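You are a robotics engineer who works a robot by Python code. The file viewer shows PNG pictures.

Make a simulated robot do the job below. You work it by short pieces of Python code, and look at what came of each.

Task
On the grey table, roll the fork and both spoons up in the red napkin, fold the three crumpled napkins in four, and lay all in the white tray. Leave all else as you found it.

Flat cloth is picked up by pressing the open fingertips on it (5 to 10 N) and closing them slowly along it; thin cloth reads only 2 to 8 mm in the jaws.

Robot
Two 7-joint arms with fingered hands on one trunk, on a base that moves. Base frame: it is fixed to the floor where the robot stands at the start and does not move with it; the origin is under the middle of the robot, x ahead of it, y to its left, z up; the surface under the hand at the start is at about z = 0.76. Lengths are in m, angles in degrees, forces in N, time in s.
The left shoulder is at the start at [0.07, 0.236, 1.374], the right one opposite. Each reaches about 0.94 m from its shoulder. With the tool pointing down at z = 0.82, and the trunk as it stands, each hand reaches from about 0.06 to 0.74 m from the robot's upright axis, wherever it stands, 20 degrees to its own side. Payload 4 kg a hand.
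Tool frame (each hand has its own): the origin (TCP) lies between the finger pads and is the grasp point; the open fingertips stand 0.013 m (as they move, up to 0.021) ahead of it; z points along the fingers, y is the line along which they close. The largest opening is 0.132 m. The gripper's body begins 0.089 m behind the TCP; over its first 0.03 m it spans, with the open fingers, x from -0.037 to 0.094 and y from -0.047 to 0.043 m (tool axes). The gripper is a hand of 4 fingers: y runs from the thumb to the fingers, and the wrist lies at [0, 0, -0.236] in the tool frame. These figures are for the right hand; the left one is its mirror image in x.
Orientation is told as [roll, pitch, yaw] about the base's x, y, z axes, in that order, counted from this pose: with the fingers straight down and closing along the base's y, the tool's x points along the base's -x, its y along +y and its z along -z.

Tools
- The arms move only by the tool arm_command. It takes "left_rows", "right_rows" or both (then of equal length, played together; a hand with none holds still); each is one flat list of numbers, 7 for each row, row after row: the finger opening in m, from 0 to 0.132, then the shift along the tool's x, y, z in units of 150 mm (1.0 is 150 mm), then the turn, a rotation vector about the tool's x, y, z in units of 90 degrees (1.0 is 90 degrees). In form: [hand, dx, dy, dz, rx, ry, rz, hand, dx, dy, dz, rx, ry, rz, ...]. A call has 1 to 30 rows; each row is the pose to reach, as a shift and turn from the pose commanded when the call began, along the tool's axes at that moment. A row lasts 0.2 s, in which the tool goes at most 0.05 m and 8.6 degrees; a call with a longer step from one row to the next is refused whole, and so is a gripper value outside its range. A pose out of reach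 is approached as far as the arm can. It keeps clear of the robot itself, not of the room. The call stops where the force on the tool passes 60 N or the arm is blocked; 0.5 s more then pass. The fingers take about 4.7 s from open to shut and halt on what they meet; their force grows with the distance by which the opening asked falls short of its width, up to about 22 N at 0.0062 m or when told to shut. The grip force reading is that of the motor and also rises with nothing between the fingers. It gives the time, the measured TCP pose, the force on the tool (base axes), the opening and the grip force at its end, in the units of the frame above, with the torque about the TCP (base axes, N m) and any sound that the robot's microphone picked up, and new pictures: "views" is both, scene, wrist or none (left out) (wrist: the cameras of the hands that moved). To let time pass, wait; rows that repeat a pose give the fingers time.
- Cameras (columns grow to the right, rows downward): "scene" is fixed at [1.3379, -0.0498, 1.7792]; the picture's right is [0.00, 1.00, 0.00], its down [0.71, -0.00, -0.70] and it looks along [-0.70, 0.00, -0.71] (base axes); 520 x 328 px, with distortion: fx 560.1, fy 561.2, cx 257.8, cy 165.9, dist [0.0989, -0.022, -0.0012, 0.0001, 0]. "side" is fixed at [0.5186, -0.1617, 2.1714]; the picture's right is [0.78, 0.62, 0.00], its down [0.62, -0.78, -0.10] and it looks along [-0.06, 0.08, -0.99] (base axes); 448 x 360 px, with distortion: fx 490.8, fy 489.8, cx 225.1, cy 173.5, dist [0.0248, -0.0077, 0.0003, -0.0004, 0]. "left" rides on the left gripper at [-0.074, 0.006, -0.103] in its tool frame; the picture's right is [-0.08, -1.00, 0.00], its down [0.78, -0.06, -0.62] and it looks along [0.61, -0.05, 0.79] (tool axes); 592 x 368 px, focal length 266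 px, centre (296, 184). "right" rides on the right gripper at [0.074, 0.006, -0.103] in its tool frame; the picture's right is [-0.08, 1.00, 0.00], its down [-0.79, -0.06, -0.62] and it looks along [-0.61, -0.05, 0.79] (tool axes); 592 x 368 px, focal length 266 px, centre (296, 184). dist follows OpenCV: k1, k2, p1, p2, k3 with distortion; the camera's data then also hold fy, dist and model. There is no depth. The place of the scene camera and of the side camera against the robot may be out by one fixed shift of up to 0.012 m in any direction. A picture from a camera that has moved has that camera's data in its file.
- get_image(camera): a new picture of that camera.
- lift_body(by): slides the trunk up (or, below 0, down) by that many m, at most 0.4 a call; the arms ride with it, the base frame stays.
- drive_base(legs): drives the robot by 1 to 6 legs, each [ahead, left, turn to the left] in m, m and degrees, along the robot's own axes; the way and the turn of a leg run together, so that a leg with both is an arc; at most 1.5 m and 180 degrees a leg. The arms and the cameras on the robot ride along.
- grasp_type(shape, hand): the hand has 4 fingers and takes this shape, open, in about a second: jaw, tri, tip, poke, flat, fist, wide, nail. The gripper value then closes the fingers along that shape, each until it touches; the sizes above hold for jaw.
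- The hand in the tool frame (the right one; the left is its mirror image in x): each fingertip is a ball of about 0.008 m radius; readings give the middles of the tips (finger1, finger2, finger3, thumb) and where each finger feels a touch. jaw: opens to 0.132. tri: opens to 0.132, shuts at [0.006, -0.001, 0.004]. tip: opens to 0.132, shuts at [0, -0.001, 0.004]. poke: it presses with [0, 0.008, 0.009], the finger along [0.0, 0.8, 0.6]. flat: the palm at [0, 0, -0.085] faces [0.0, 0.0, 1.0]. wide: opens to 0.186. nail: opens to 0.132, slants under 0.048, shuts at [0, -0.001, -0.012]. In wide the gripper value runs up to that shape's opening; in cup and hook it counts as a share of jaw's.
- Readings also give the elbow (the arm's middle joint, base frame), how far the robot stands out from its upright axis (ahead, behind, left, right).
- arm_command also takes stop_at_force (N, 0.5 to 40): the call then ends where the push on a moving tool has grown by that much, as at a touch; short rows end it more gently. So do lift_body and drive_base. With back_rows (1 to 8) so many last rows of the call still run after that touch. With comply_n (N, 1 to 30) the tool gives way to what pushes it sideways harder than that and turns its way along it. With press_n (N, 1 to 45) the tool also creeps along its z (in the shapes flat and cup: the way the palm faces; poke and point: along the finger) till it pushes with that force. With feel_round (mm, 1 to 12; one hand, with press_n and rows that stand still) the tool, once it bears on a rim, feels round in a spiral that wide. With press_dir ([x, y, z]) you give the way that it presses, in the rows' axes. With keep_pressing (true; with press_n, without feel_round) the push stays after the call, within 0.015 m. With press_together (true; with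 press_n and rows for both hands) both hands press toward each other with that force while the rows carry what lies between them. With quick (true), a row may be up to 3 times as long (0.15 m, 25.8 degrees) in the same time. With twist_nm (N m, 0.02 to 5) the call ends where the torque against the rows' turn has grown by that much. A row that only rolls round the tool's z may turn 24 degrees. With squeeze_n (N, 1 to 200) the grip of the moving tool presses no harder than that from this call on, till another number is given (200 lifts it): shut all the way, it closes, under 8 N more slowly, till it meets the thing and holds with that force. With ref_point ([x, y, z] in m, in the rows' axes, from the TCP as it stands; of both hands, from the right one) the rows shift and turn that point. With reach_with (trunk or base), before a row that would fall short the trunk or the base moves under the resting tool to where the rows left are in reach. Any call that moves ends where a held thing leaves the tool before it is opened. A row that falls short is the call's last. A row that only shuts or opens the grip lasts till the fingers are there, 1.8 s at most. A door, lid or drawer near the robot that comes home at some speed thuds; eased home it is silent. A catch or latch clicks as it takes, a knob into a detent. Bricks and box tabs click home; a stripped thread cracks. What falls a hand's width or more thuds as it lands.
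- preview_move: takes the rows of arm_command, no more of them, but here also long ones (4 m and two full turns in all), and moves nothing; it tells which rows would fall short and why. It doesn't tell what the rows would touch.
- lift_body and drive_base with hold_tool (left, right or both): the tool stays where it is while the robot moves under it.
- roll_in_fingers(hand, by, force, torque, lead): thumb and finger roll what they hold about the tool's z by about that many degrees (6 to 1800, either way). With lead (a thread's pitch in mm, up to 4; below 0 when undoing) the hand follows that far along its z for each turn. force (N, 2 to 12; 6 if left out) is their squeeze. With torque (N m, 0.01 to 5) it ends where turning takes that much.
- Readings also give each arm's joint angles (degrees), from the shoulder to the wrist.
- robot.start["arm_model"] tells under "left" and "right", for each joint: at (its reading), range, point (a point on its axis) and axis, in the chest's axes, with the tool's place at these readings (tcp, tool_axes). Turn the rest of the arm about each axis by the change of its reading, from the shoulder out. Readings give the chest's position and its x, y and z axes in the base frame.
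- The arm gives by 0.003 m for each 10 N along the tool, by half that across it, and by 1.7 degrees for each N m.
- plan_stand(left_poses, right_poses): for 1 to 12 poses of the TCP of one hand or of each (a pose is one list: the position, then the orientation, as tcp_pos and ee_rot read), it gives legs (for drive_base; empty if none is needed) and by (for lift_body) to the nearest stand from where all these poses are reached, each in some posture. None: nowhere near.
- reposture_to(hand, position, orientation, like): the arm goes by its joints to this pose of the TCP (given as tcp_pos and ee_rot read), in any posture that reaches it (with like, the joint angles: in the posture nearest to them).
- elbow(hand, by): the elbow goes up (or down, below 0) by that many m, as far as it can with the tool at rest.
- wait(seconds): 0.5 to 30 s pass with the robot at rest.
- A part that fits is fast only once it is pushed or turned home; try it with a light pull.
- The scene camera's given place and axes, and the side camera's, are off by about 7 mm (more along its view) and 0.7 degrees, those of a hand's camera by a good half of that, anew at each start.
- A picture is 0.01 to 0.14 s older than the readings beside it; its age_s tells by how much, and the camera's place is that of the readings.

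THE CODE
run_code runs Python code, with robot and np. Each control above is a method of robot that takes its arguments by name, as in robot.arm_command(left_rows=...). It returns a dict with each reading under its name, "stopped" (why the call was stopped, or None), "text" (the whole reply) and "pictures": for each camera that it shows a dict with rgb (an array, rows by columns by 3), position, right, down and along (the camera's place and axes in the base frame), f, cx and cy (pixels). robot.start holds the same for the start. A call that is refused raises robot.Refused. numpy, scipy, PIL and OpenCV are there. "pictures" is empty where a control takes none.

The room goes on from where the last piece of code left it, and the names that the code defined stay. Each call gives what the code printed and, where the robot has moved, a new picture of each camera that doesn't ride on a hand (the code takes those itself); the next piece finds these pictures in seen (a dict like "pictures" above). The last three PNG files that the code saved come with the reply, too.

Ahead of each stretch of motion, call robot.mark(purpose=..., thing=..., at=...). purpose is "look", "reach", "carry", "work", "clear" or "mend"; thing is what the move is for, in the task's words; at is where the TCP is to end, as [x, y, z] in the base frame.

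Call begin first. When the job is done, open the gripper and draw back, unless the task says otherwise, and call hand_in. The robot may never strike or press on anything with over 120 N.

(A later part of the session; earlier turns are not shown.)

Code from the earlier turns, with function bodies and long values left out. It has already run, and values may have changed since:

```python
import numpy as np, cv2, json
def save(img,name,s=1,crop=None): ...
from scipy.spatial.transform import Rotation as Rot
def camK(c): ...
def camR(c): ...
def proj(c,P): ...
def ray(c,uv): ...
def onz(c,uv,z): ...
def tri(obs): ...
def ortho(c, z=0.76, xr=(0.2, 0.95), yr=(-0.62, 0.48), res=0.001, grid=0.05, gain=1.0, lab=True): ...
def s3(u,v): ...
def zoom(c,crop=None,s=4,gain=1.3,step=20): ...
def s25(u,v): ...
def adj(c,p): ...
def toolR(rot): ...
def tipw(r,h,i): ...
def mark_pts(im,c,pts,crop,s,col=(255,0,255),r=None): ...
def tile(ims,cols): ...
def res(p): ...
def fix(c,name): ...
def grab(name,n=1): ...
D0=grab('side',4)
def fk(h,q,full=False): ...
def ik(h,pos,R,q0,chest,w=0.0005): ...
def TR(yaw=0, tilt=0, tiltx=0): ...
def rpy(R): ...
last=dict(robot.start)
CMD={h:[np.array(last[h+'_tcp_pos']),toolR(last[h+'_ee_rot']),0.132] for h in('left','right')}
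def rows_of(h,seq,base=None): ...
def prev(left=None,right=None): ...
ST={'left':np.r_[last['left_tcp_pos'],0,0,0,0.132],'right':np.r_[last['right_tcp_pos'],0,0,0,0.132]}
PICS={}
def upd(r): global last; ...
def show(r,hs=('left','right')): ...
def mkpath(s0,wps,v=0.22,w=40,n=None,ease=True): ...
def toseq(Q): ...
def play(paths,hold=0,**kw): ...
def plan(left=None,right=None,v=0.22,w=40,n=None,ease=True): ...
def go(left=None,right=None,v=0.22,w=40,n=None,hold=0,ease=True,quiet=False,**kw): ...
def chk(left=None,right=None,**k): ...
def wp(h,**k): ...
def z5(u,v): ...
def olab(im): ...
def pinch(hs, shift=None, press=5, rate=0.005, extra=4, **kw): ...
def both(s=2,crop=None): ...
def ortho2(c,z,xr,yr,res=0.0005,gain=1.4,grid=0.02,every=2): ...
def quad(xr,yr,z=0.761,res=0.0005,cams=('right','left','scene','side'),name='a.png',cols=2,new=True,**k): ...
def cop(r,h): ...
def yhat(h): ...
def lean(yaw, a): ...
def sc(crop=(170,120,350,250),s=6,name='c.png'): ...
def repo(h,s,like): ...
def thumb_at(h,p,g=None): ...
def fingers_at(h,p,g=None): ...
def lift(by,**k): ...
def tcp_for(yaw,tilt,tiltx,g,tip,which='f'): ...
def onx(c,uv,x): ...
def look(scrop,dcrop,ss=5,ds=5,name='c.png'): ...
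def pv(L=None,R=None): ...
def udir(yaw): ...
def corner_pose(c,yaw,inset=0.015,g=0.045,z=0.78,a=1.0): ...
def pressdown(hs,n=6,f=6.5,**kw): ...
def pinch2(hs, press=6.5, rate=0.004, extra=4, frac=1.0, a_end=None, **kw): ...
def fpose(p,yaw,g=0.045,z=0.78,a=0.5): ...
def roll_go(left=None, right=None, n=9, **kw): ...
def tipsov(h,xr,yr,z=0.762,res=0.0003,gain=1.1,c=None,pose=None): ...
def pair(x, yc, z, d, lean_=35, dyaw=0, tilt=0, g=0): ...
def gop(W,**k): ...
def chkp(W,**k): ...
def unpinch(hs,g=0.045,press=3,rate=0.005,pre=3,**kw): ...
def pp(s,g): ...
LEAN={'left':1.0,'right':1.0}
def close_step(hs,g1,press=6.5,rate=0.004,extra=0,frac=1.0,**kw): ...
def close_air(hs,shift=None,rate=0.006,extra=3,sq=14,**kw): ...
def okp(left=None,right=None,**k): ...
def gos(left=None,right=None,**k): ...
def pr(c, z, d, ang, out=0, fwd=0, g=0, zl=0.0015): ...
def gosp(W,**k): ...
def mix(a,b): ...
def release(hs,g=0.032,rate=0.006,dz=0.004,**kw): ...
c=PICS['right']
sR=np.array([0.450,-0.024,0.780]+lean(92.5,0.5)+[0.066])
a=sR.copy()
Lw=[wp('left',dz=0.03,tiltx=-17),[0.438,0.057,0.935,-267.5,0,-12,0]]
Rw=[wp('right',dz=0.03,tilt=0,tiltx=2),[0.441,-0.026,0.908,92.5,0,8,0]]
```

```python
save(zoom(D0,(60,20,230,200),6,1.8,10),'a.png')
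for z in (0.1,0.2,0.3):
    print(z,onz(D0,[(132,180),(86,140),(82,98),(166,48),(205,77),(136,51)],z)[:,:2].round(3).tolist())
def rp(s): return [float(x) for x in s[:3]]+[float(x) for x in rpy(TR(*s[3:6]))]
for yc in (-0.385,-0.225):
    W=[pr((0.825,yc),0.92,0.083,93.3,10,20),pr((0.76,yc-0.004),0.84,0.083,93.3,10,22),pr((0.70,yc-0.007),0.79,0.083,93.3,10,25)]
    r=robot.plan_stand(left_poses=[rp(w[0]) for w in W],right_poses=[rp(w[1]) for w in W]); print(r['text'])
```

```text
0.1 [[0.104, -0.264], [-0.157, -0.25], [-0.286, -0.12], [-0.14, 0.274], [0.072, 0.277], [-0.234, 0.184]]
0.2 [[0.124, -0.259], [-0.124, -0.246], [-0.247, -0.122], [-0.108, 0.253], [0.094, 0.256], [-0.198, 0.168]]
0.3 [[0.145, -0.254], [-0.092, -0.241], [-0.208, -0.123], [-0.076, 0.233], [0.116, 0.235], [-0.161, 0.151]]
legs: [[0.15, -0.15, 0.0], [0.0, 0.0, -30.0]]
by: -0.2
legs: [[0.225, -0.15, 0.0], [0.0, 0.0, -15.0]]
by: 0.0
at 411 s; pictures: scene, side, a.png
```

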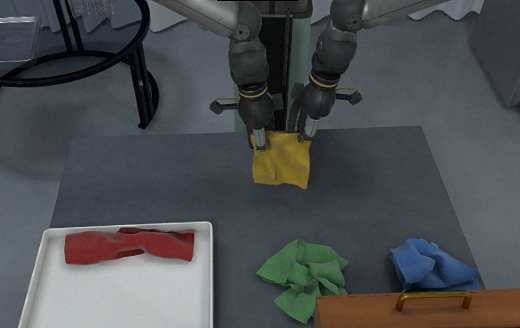

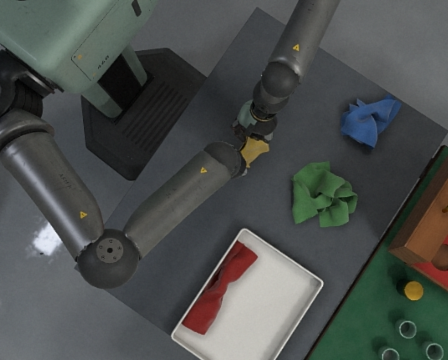

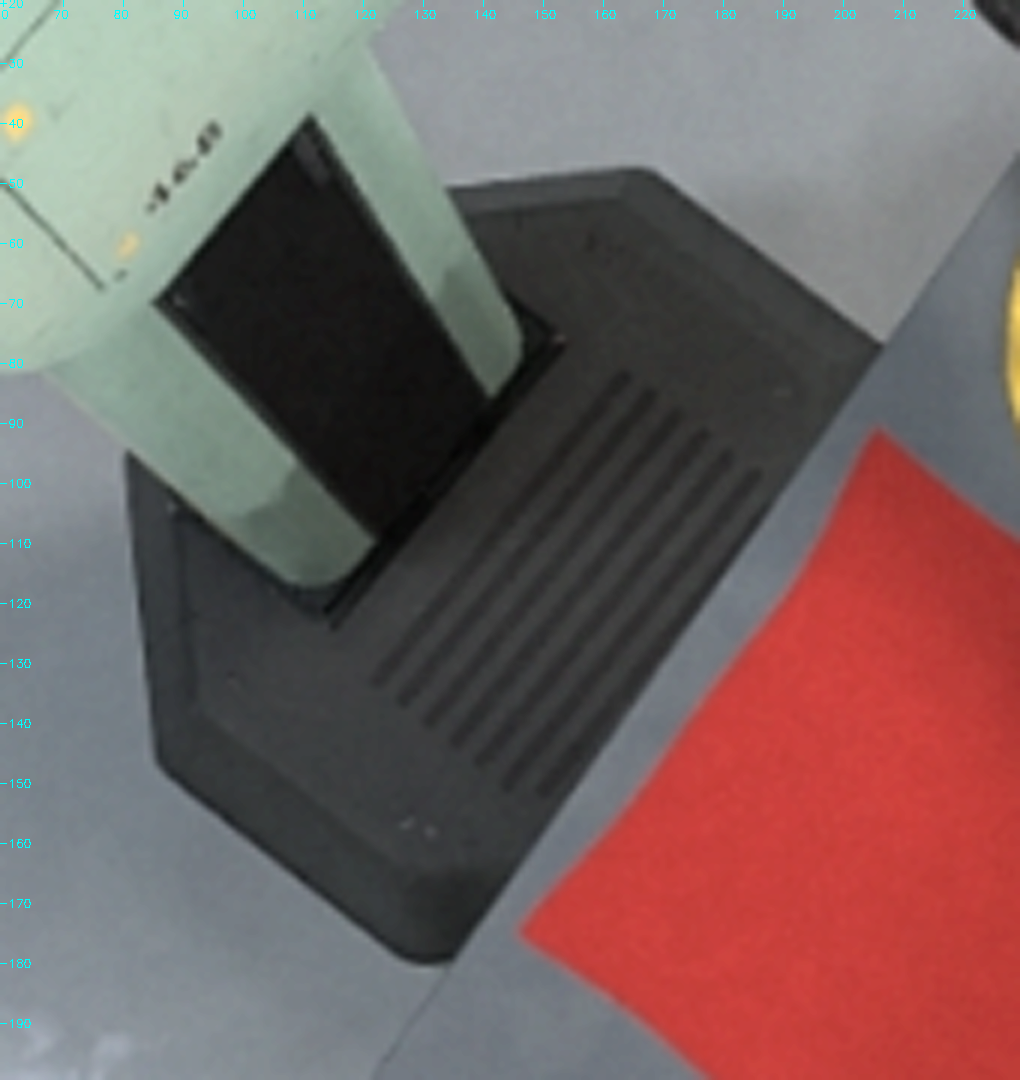

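```python
def ikb(h,s,base=None,q0=None,dz=0):
    if base is None:
        ch=np.array(last['chest position']); Rc=np.array(last['chest axes']).T
    else:
        Rc=Rot.from_euler('z',base[2],degrees=True).as_matrix(); ch=np.array([base[0]+0.005,base[1],last['chest position'][2]+dz])
    q0=np.array(last[h+'_joint angles'] if q0 is None else q0,float)
    q,e1,e2=ik(h,Rc.T@(np.array(s[:3])-ch),Rc.T@TR(*s[3:6]),q0,np.zeros(3))
    return q.round(),round(e1,4),round(e2,1),(Rc@fk(h,q,True)[2][3]+ch).round(2)
for base in((0.02,-0.20,-10),(0.04,-0.20,-10)):
  for fw in (22,32):
    for c,z in(((0.825,-0.39),0.90),((0.70,-0.397),0.79)):
        w=pr(c,z,0.083,93.3,10,fw)
        print(base,fw,c,ikb('left',w[0],base),ikb('right',w[1],base))
```

```text
(0.02, -0.2, -10) 22 (0.825, -0.39) (array([  83.,  -18., -147.,   15.,  -37.,   30.,  -11.]), np.float64(0.0086), np.float64(2.8), array([ 0.43, -0.15,  1.23])) (array([  82.,   -6., -147.,   14.,  -24.,   43.,  -39.]), np.float64(0.0063), np.float64(1.9), array([ 0.39, -0.45,  1.22]))
(0.02, -0.2, -10) 22 (0.7, -0.397) (array([  79.,   -6., -121.,   47.,  -45.,   -7.,  -16.]), np.float64(0.0001), np.float64(0.0), array([ 0.45, -0.1 ,  1.21])) (array([  86.,   15., -135.,   61.,  -24.,    9.,  -44.]), np.float64(0.0001), np.float64(0.0), array([ 0.37, -0.57,  1.25]))
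(0.02, -0.2, -10) 32 (0.825, -0.39) (array([  86.,  -16., -143.,   25.,  -38.,   14.,  -11.]), np.float64(0.0004), np.float64(0.1), array([ 0.43, -0.15,  1.24])) (array([  89.,    4., -139.,   38.,  -20.,   22.,  -40.]), np.float64(0.0002), np.float64(0.0), array([ 0.39, -0.5 ,  1.26]))
(0.02, -0.2, -10) 32 (0.7, -0.397) (array([  79.,   -5., -122.,   55.,  -43.,  -22.,  -13.]), np.float64(0.0001), np.float64(0.0), array([ 0.45, -0.09,  1.21])) (array([  86.,   19., -136.,   70.,  -15.,   -5.,  -45.]), np.float64(0.0), np.float64(0.0), array([ 0.36, -0.59,  1.25]))
(0.04, -0.2, -10) 22 (0.825, -0.39) (array([  85.,  -18., -147.,   18.,  -39.,   30.,  -10.]), np.float64(0.0015), np.float64(0.5), array([ 0.45, -0.16,  1.24])) (array([  88.,   -1., -147.,   28.,  -22.,   38.,  -36.]), np.float64(0.0003), np.float64(0.1), array([ 0.41, -0.48,  1.26]))
(0.04, -0.2, -10) 22 (0.7, -0.397) (array([  80.,   -4., -119.,   54.,  -46.,  -11.,  -14.]), np.float64(0.0001), np.float64(0.0), array([ 0.47, -0.09,  1.21])) (array([  87.,   18., -134.,   67.,  -24.,    5.,  -44.]), np.float64(0.0001), np.float64(0.0), array([ 0.39, -0.58,  1.26]))
(0.04, -0.2, -10) 32 (0.825, -0.39) (array([  87.,  -10., -126.,   36.,  -45.,    0.,  -19.]), np.float64(0.0002), np.float64(0.1), array([ 0.47, -0.12,  1.26])) (array([  92.,    9., -135.,   48.,  -23.,   15.,  -42.]), np.float64(0.0001), np.float64(0.0), array([ 0.41, -0.53,  1.28]))
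(0.04, -0.2, -10) 32 (0.7, -0.397) (array([  79.,   -4., -121.,   61.,  -44.,  -25.,  -11.]), np.float64(0.0001), np.float64(0.0), array([ 0.47, -0.08,  1.21])) (array([  87.,   22., -136.,   75.,  -15.,   -8.,  -45.]), np.float64(0.0), np.float64(0.0), array([ 0.37, -0.61,  1.25]))
at 411 s; pictures: none, as the robot has not moved
```

```python
def resync(hs=('left','right')):
    for h in hs:
        R=CMD[h][1]@np.diag([-1.,1,-1]); e=Rot.from_matrix(R).as_euler('zyx',degrees=True)
        y0=ST[h][3]; ST[h][:3]=CMD[h][0]; ST[h][3]=y0+((e[0]-y0+180)%360-180); ST[h][4]=e[1]; ST[h][5]=e[2]
def drive(legs,**k):
    r=upd(robot.drive_base(legs=legs,**k)); resync(); show(r); print(r['robot x, y, heading'],r['chest position']); return r
robot.mark(purpose='carry',thing='yellow napkin',at=[0.70,-0.395,0.79])
r=drive([[0.063,-0.19,-12]])
print(ST)
PICS['left']=grab('left',1); PICS['right']=grab('right',1); both()
```

```text
t 413.1 stopped: None
  left [0.4805, -0.2318, 0.9351] [0.4, 12.0, 80.2] F [-0.6, -1.3, 0.2] w 0.007 gf 12.2 q [95.1, 31.5, -105.3, 117.5, -64.8, -1.2, -2.7]
  right [0.4663, -0.3137, 0.9052] [0.0, -8.0, 80.3] F [-0.1, 0.9, 0.0] w 0.0051 gf 12.0 q [100.7, 19.2, -117.0, 111.7, -56.6, 1.1, -2.2]
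[0.0396, -0.195, -12.3] [0.0462, -0.1951, 1.29]
{'left': array([ 4.80500000e-01, -2.31800000e-01,  9.35100000e-01, -2.79592457e+02,
        2.42244646e+00, -1.17631671e+01,  0.00000000e+00]), 'right': array([ 0.4663    , -0.3137    ,  0.9052    , 80.3926318 , -1.34366275,
        7.88707734,  0.        ])}
at 413 s; pictures: scene, side, a.png
```

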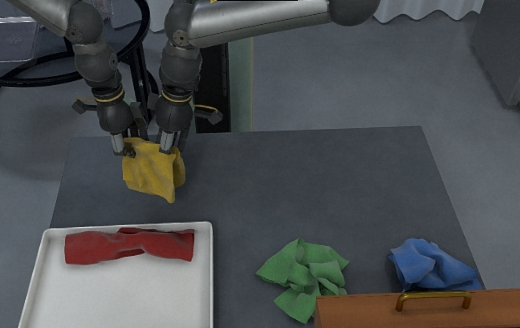

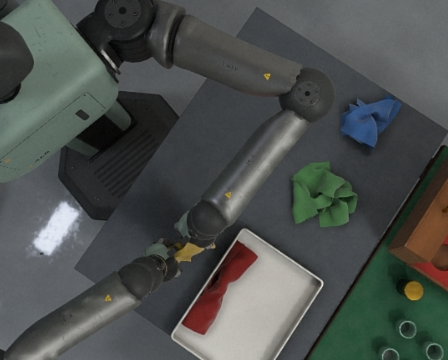

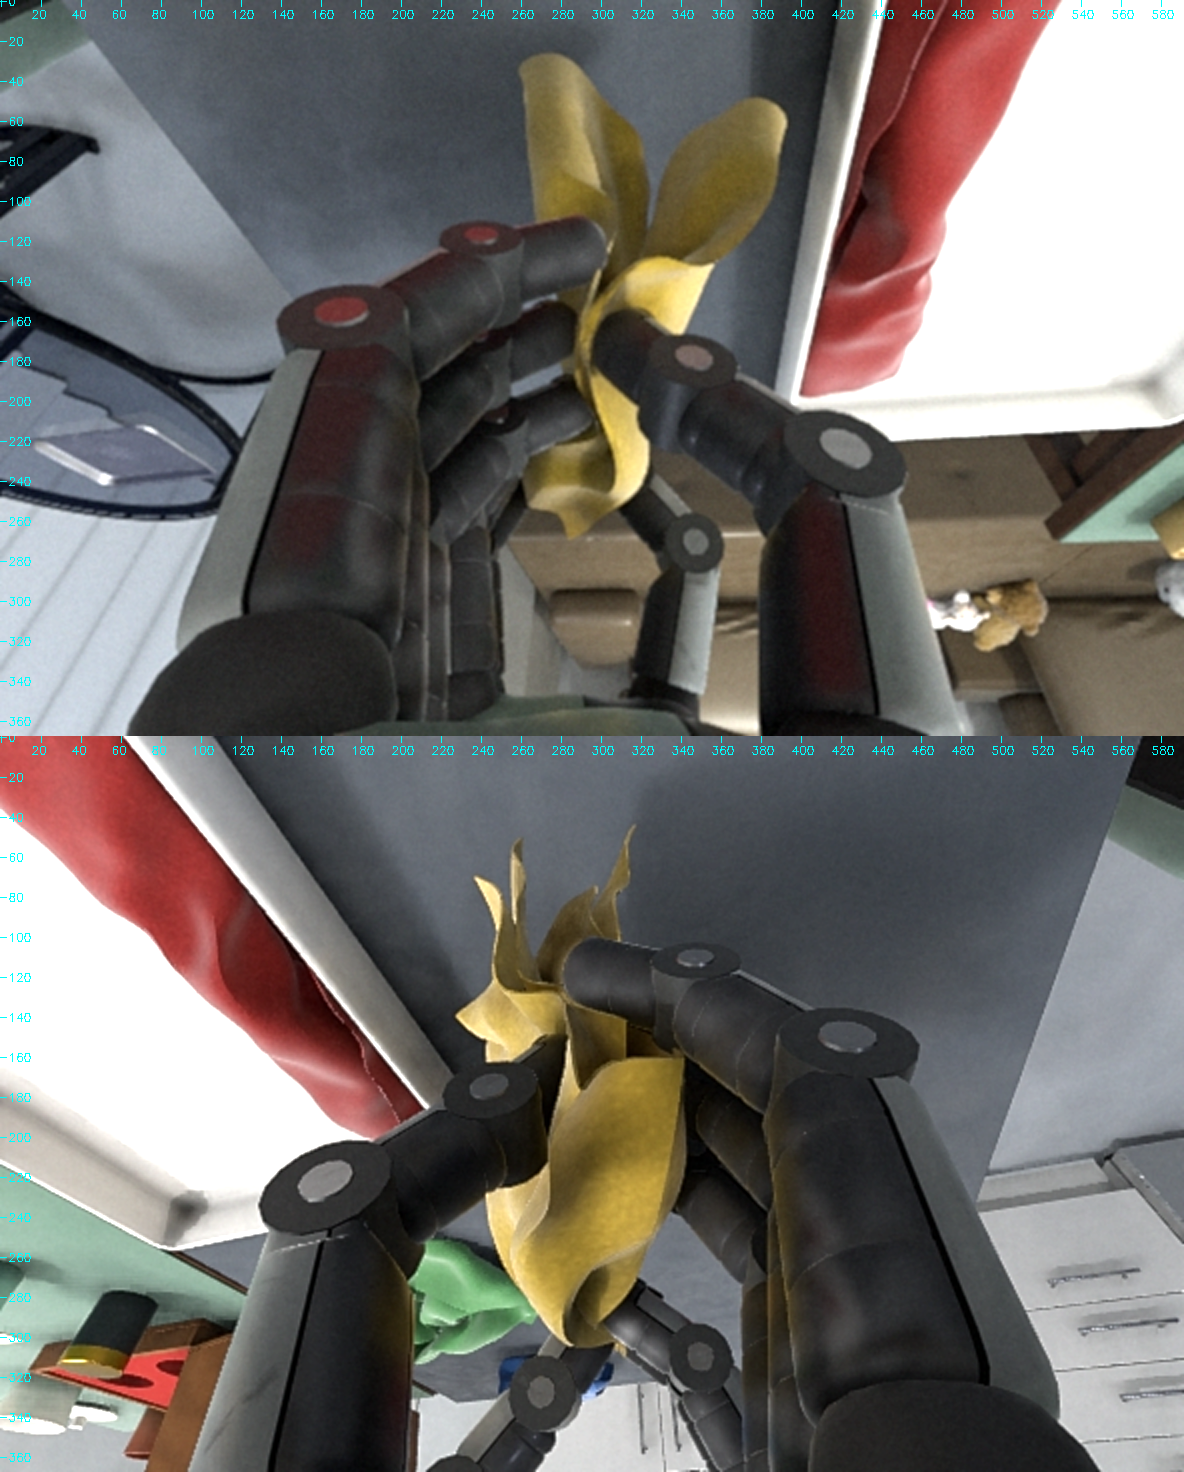

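```python
quad((0.54,0.90),(-0.54,-0.10),0.796,0.0007,name='a.png',gain=1.0)
```

```text
at 414 s; pictures: a.png
```

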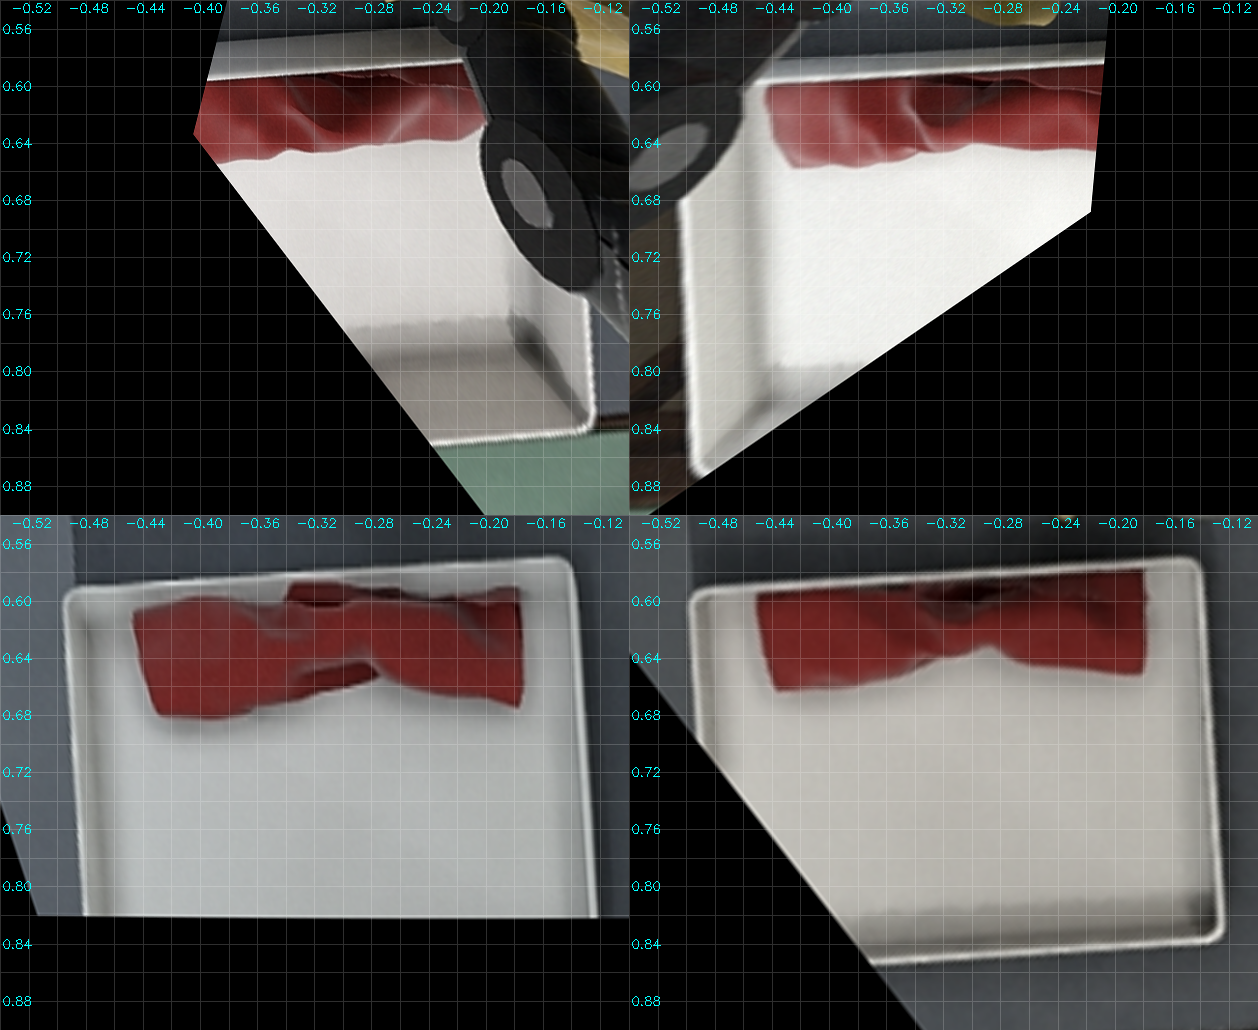

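```python
TA=93.3; f_=udir(TA)
def trayw(xl,yc,zl,fw,el,d=0.083,off=0.03,ol=12,orr=8):
    # xl, zl: left TCP; el: slope of the cloth at the hands (90 hanging, 0 lying); off: how much nearer the hem the right hand holds
    c=np.array([xl+0.0024,yc+(xl-0.76)*0.0577])
    L=pr(c,zl,d,TA,ol,fw,zl=0)[0]; R=pr(c-f_*off*np.cos(np.radians(el)),zl-off*np.sin(np.radians(el))-0.0015,d,TA,orr,fw)[1]
    return [L,R]
yc=-0.395
W=[trayw(0.62,-0.36,0.965,12,90),trayw(0.76,yc,0.945,27,90),trayw(0.812,yc,0.912,30,90)]
r=gosp(W,v=0.16,hold=2,views='wrist')
both()
```

```text
t 418.0 stopped: None
  left [0.8118, -0.3497, 0.9129] [-30.1, 10.3, 90.4] F [-0.9, -2.4, 0.0] w 0.007 gf 12.0 q [89.6, -0.7, -116.1, 48.5, -48.5, -7.6, -20.5]
  right [0.8167, -0.4335, 0.8814] [-30.1, -7.0, 95.2] F [-0.6, 2.1, 0.7] w 0.0051 gf 12.0 q [87.9, 7.0, -124.8, 44.5, -31.8, 12.0, -52.5]
   {'left_mean force': [-0.65, -2.12, 0.22], 'right_mean force': [-0.47, 1.65, 0.5], "left joints allow a turn about the tool's z of": [170.0, -340.0], "right joints allow a turn about the tool's z of": [360.0, -140.0]}
at 418 s; pictures: scene, side, a.png
```

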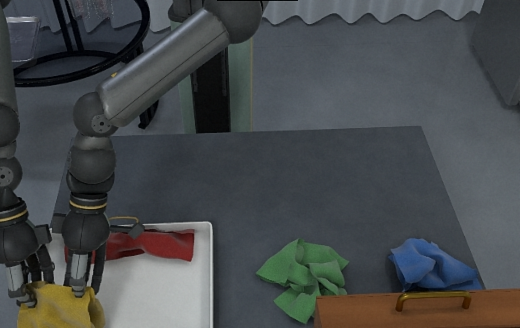

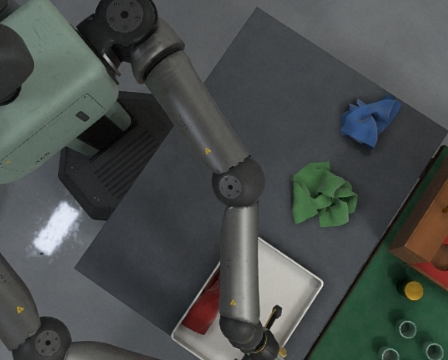

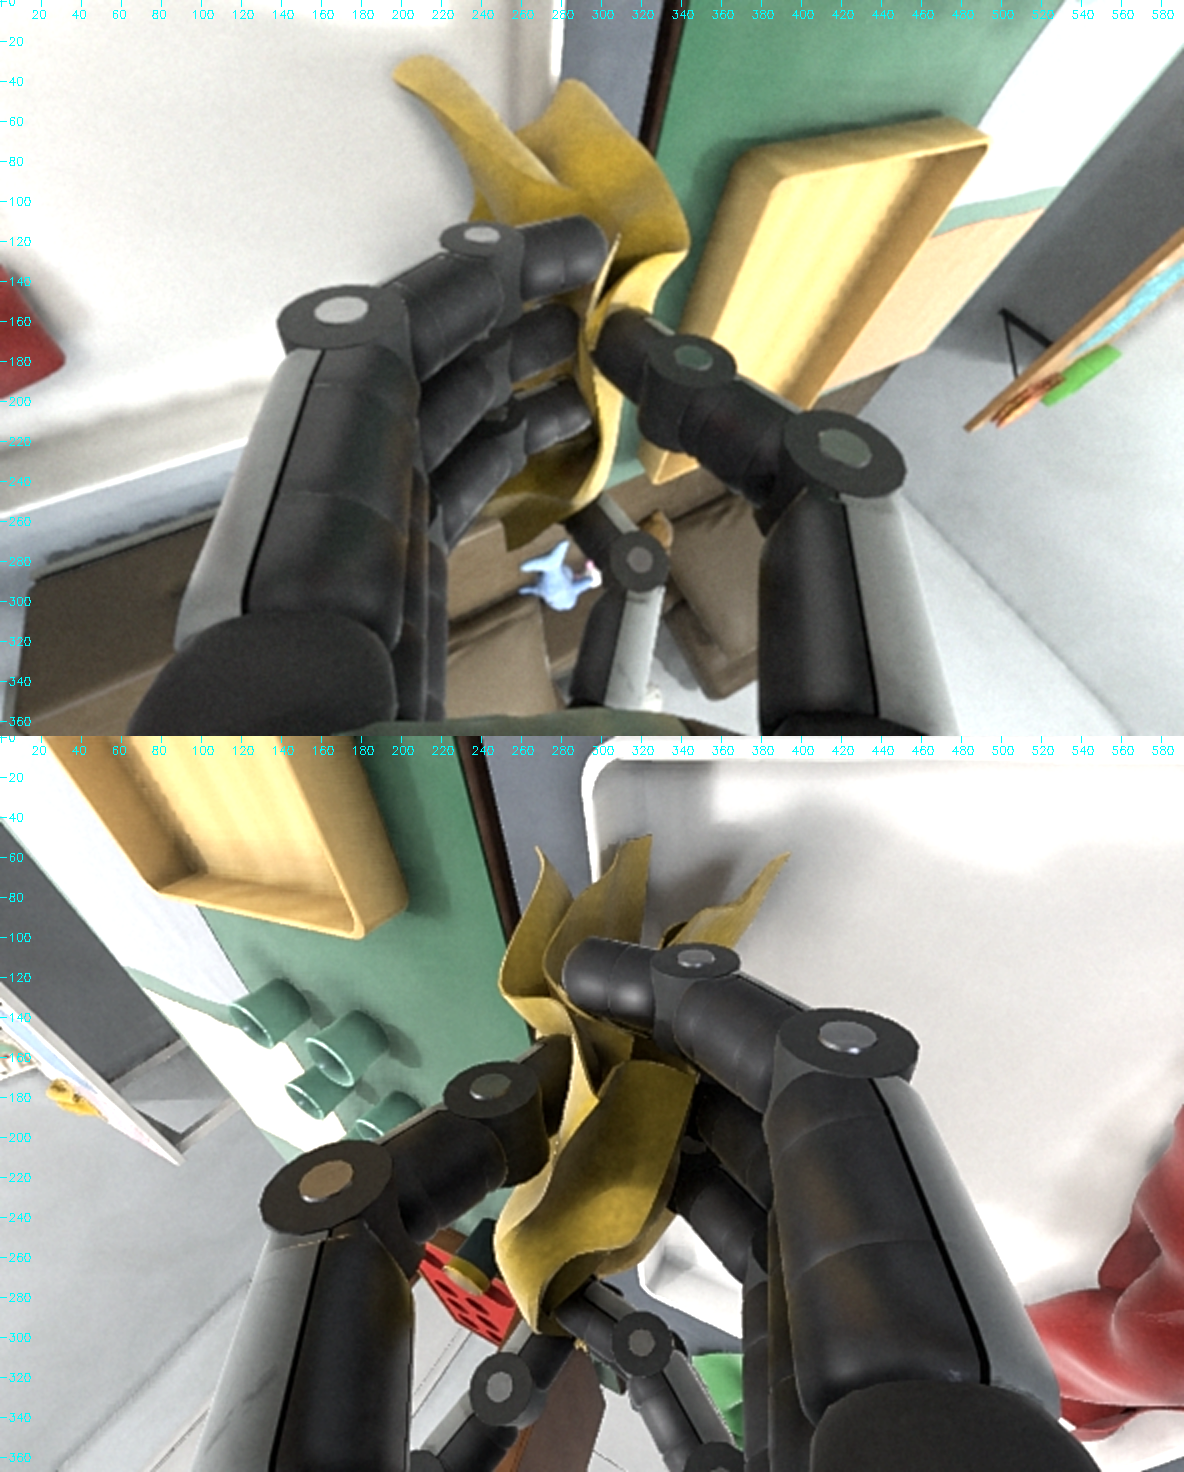

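```python
for z in (0.785,0.80):
    print(z,onz(PICS['left'],[(198,37),(218,29),(285,41)],z).round(3).tolist(),onz(PICS['right'],[(394,57),(323,49),(268,56)],z).round(3).tolist())
for x,fw in((0.83,34),(0.84,38)):
    W=[trayw(x,yc,0.905,fw,90)]; print(x,okp([w[0] for w in W],[w[1] for w in W]))
```

```text
0.785 [[0.803, -0.337, 0.785], [0.817, -0.332, 0.785], [0.871, -0.341, 0.785]] [[0.8, -0.454, 0.785], [0.848, -0.453, 0.785], [0.894, -0.442, 0.785]]
0.8 [[0.799, -0.331, 0.8], [0.812, -0.327, 0.8], [0.862, -0.335, 0.8]] [[0.798, -0.46, 0.8], [0.841, -0.459, 0.8], [0.883, -0.449, 0.8]]
0.83 True
0.84 True
at 419 s; pictures: scene, side
```

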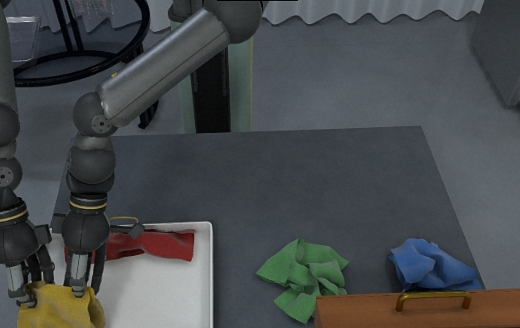

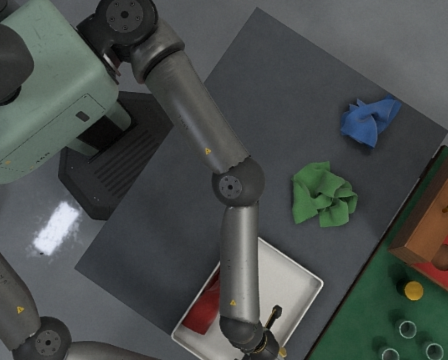

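```python
W=[trayw(0.842,yc,0.908,38,90),trayw(0.835,yc,0.882,37,85),trayw(0.785,yc,0.845,33,60),trayw(0.735,yc,0.808,28,25),trayw(0.706,yc,0.792,25,8)]
r=gosp(W[:1],v=0.08,quiet=True)
r=gosp(W[1:],v=0.08,views='wrist')
both()
quad((0.58,0.90),(-0.52,-0.26),0.766,0.0005,name='b.png',gain=1.0)
```

```text
t 423.8 stopped: None
  left [0.706, -0.3569, 0.7922] [-24.9, 10.9, 91.0] F [0.0, -2.3, 0.8] w 0.007 gf 11.7 q [80.0, 1.1, -117.7, 60.4, -44.3, -17.6, -13.3]
  right [0.7413, -0.4388, 0.7869] [-25.1, -7.2, 95.1] F [-0.9, 2.2, 0.0] w 0.0051 gf 11.7 q [81.7, 12.8, -124.8, 54.7, -29.5, 4.6, -53.2]
   {"left joints allow a turn about the tool's z of": [180.0, -320.0], "right joints allow a turn about the tool's z of": [360.0, -130.0]}
at 424 s; pictures: scene, side, a.png, b.png
```

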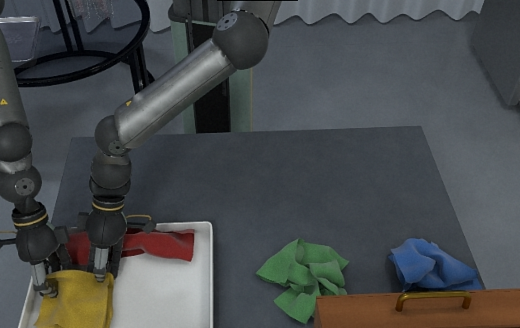

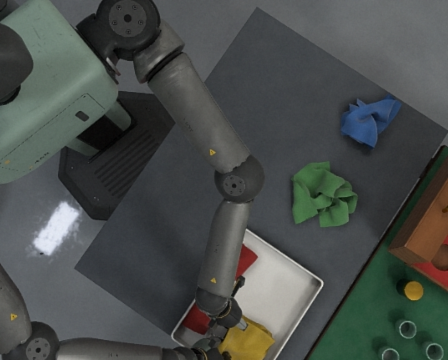

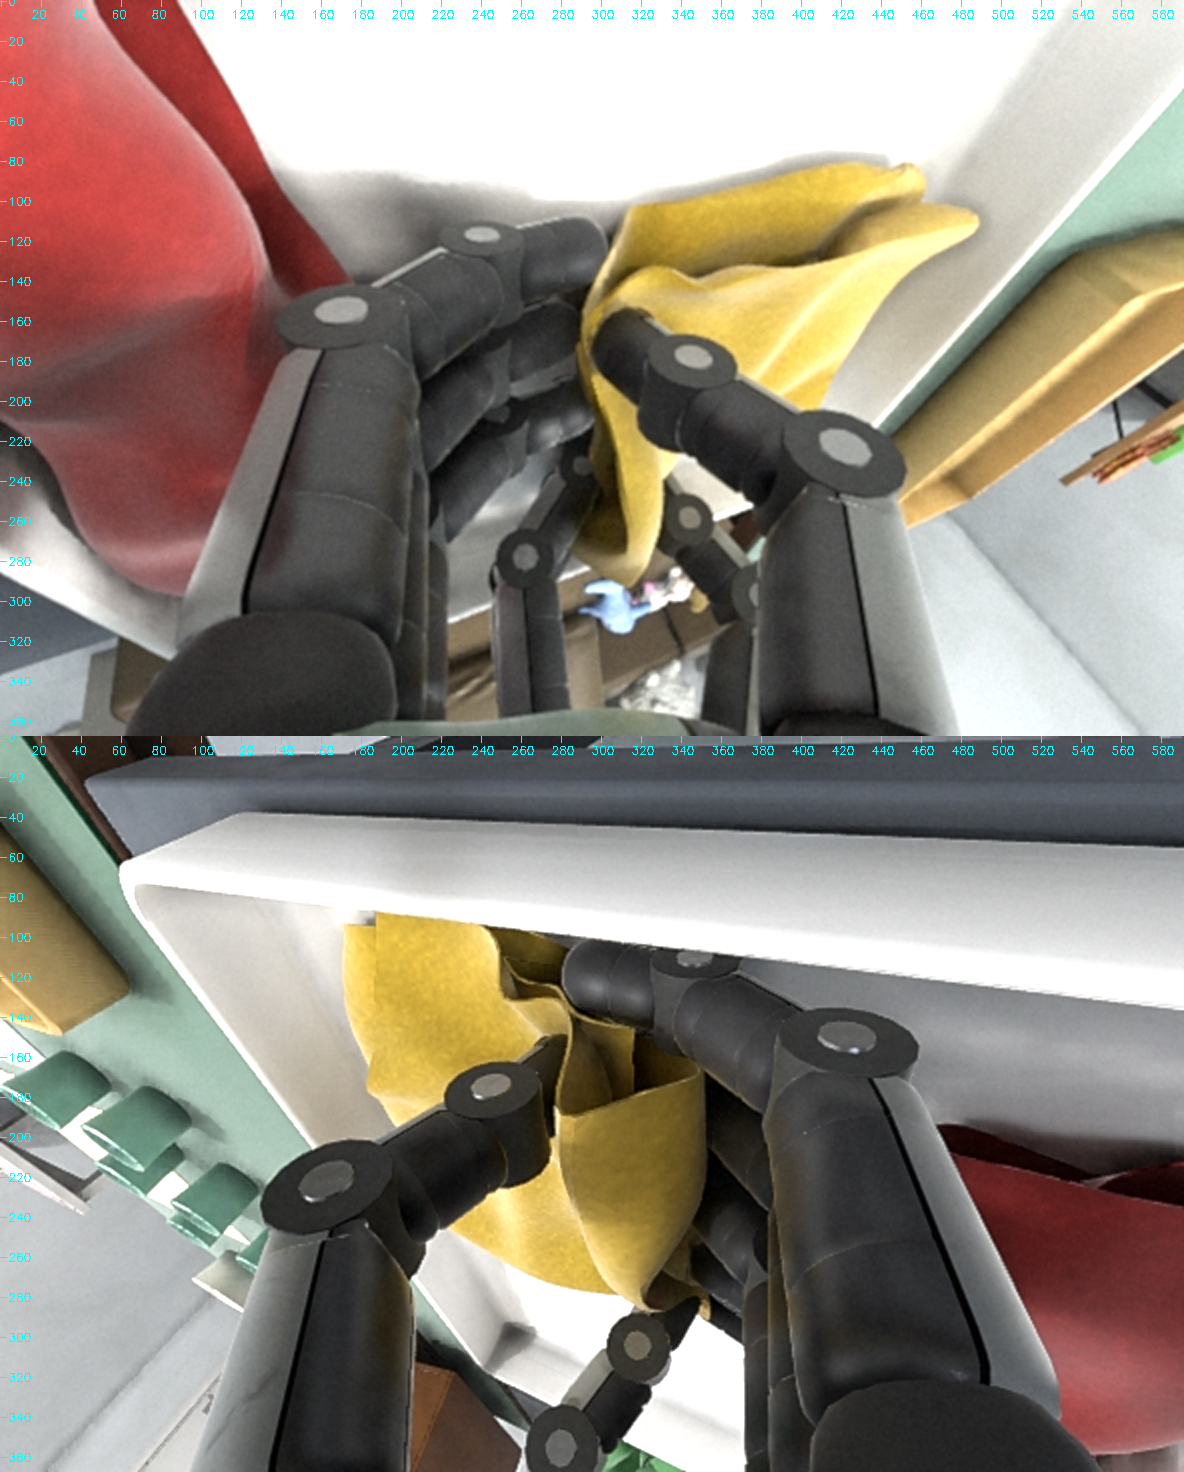

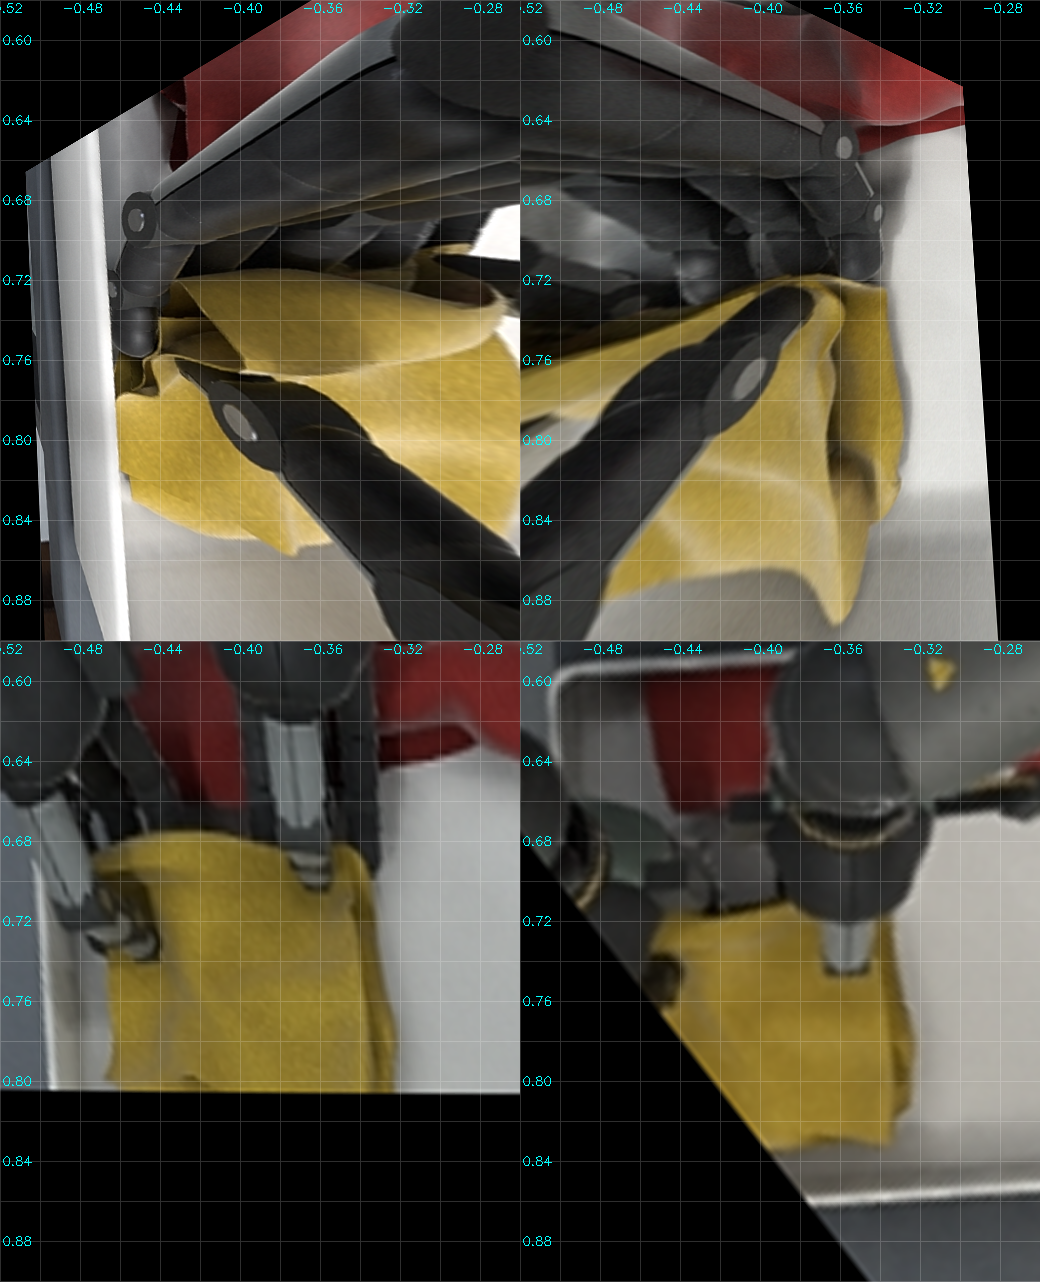

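```python
robot.mark(purpose='clear',thing='yellow napkin',at=[0.66,-0.395,0.87])
n=6; ps={}
for h,dz in(('left',0.011),('right',0.003)):
    Q=np.tile(ST[h],(n,1)); u=np.minimum(np.arange(1,n+1)/5,1); Q[:,6]=0.026*u; Q[:,:2]+=u[:,None]*f_*0.013; Q[:,2]+=dz*u; ps[h]=Q
r=play(ps)
def adv(h,df,dz,**k):
    s=wp(h,**k); s[:2]+=f_*df; s[2]+=dz; return s
Lw=[adv('left',0.012,0.012,tilt=-20),adv('left',0.028,0.03,tilt=-14,g=0.03),adv('left',0.035,0.075,tilt=-10,dy=0.03,g=0.04)]
Rw=[adv('right',0.025,0.008,tilt=-22),adv('right',0.052,0.032,tilt=-15,g=0.03),adv('right',0.065,0.085,tilt=-10,g=0.04)]
r=gos(Lw,Rw,v=0.07,views='wrist')
both()
quad((0.58,0.90),(-0.52,-0.26),0.766,0.0005,name='b.png',gain=1.0)
```

```text
t 428.1 stopped: None
  left [0.6583, -0.33, 0.8781] [-10.2, 10.7, 90.6] F [-0.5, -1.5, 0.5] w 0.0392 gf 0.1 q [89.9, 9.9, -110.4, 74.5, -57.7, -2.9, -10.5]
  right [0.6621, -0.4424, 0.874] [-10.7, -8.5, 95.3] F [0.3, 0.8, 0.5] w 0.0387 gf 0.1 q [95.8, 19.7, -123.7, 73.2, -46.5, 13.4, -47.9]
   {"left joints allow a turn about the tool's z of": [180.0, -200.0], "right joints allow a turn about the tool's z of": [250.0, -140.0]}
at 428 s; pictures: scene, side, a.png, b.png
```

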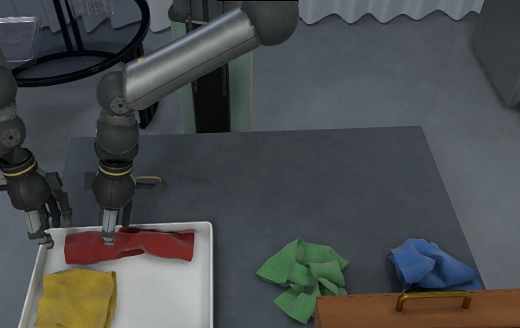

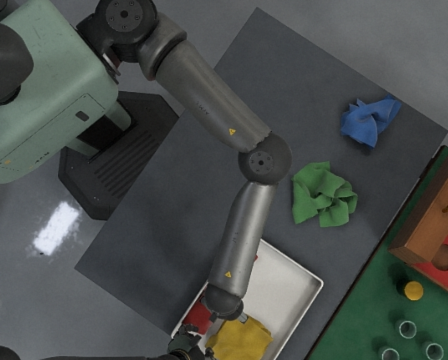

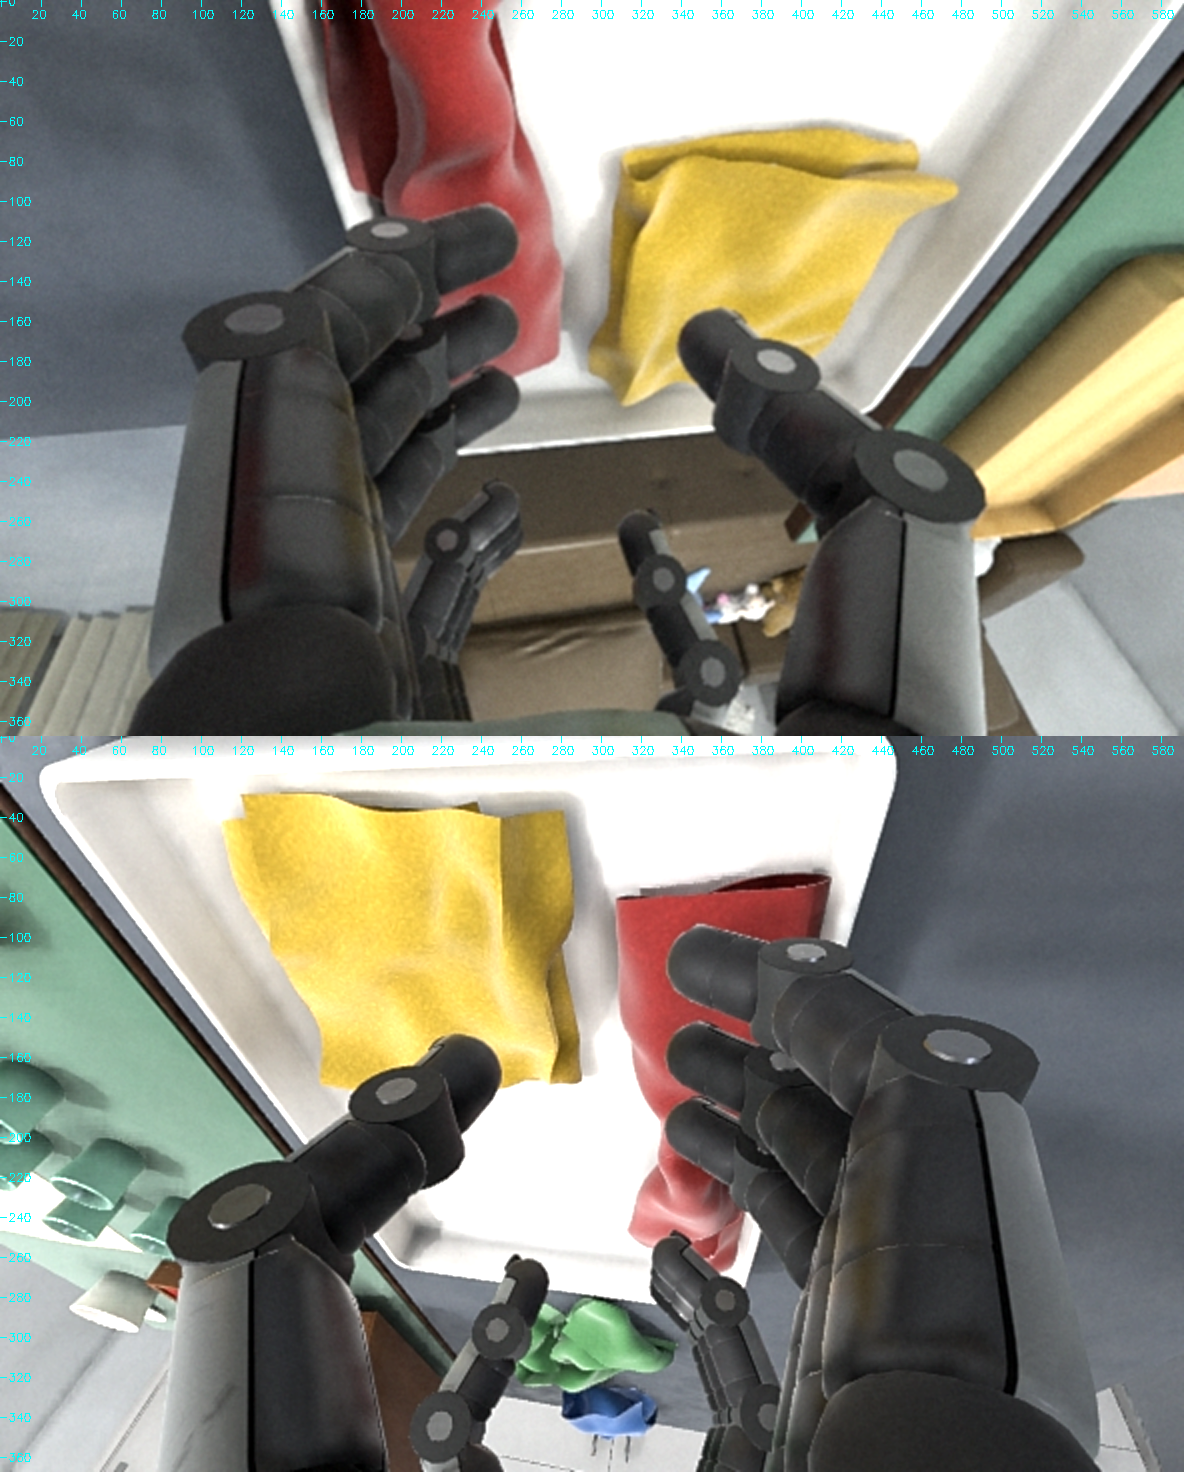

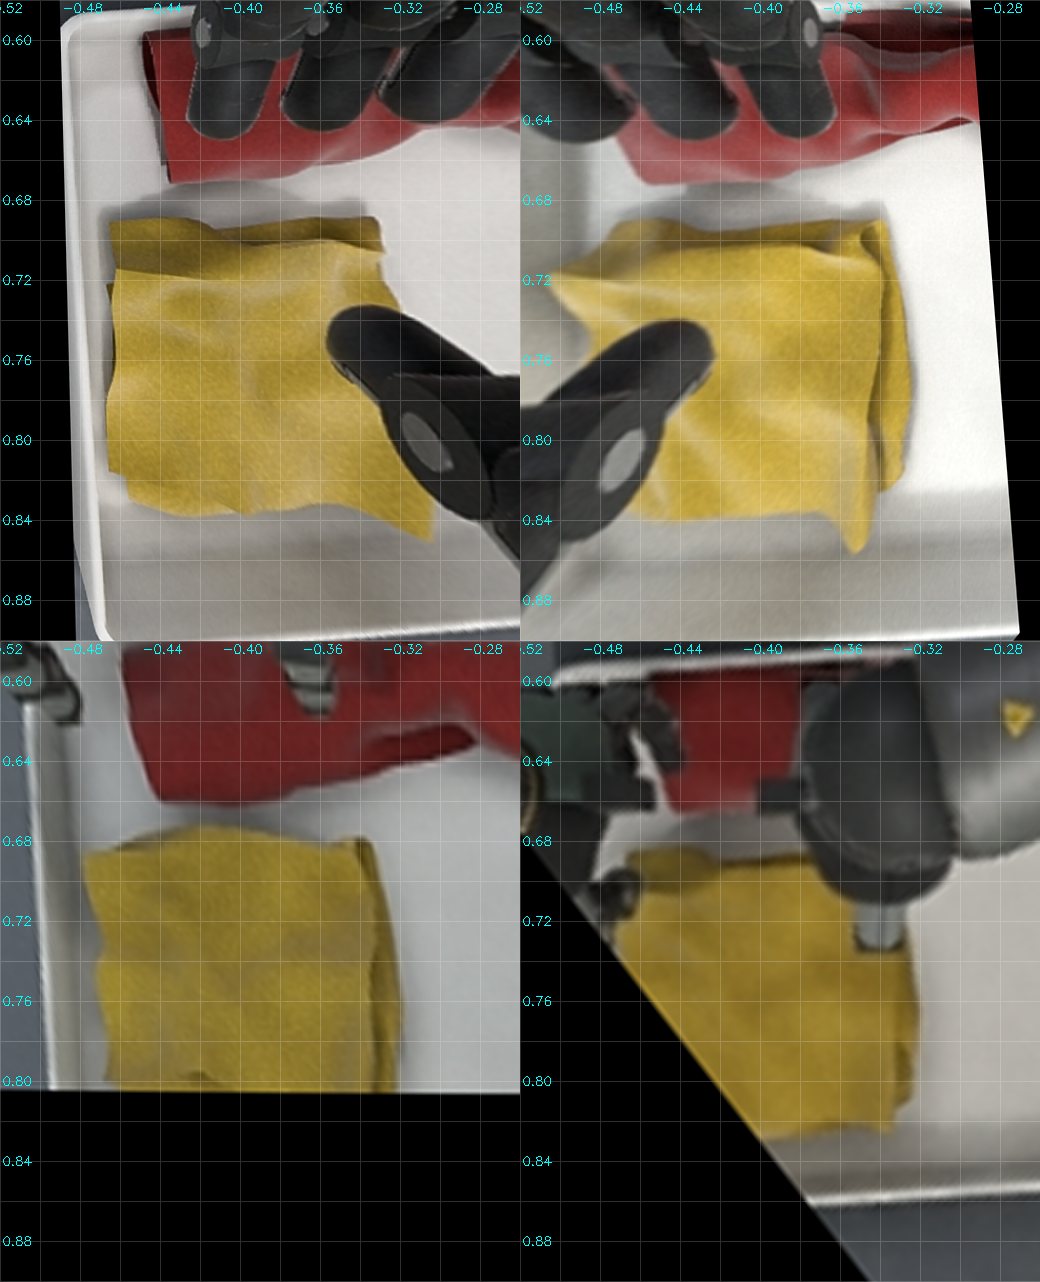

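```python
PICS['side']=grab('side',8); PICS['scene']=grab('scene',8)
save(tile([ortho2(PICS['scene'],0.765,(0.57,0.83),(-0.07,0.19),0.0004,gain=1.8),ortho2(PICS['side'],0.765,(0.57,0.83),(-0.07,0.19),0.0004,gain=1.6)],2),'a.png')
save(tile([ortho2(PICS['scene'],0.765,(0.56,0.78),(0.21,0.45),0.0004,gain=1.6),ortho2(PICS['side'],0.765,(0.56,0.78),(0.21,0.45),0.0004,gain=1.5)],2),'b.png')
```

```text
at 428 s; pictures: a.png, b.png
```

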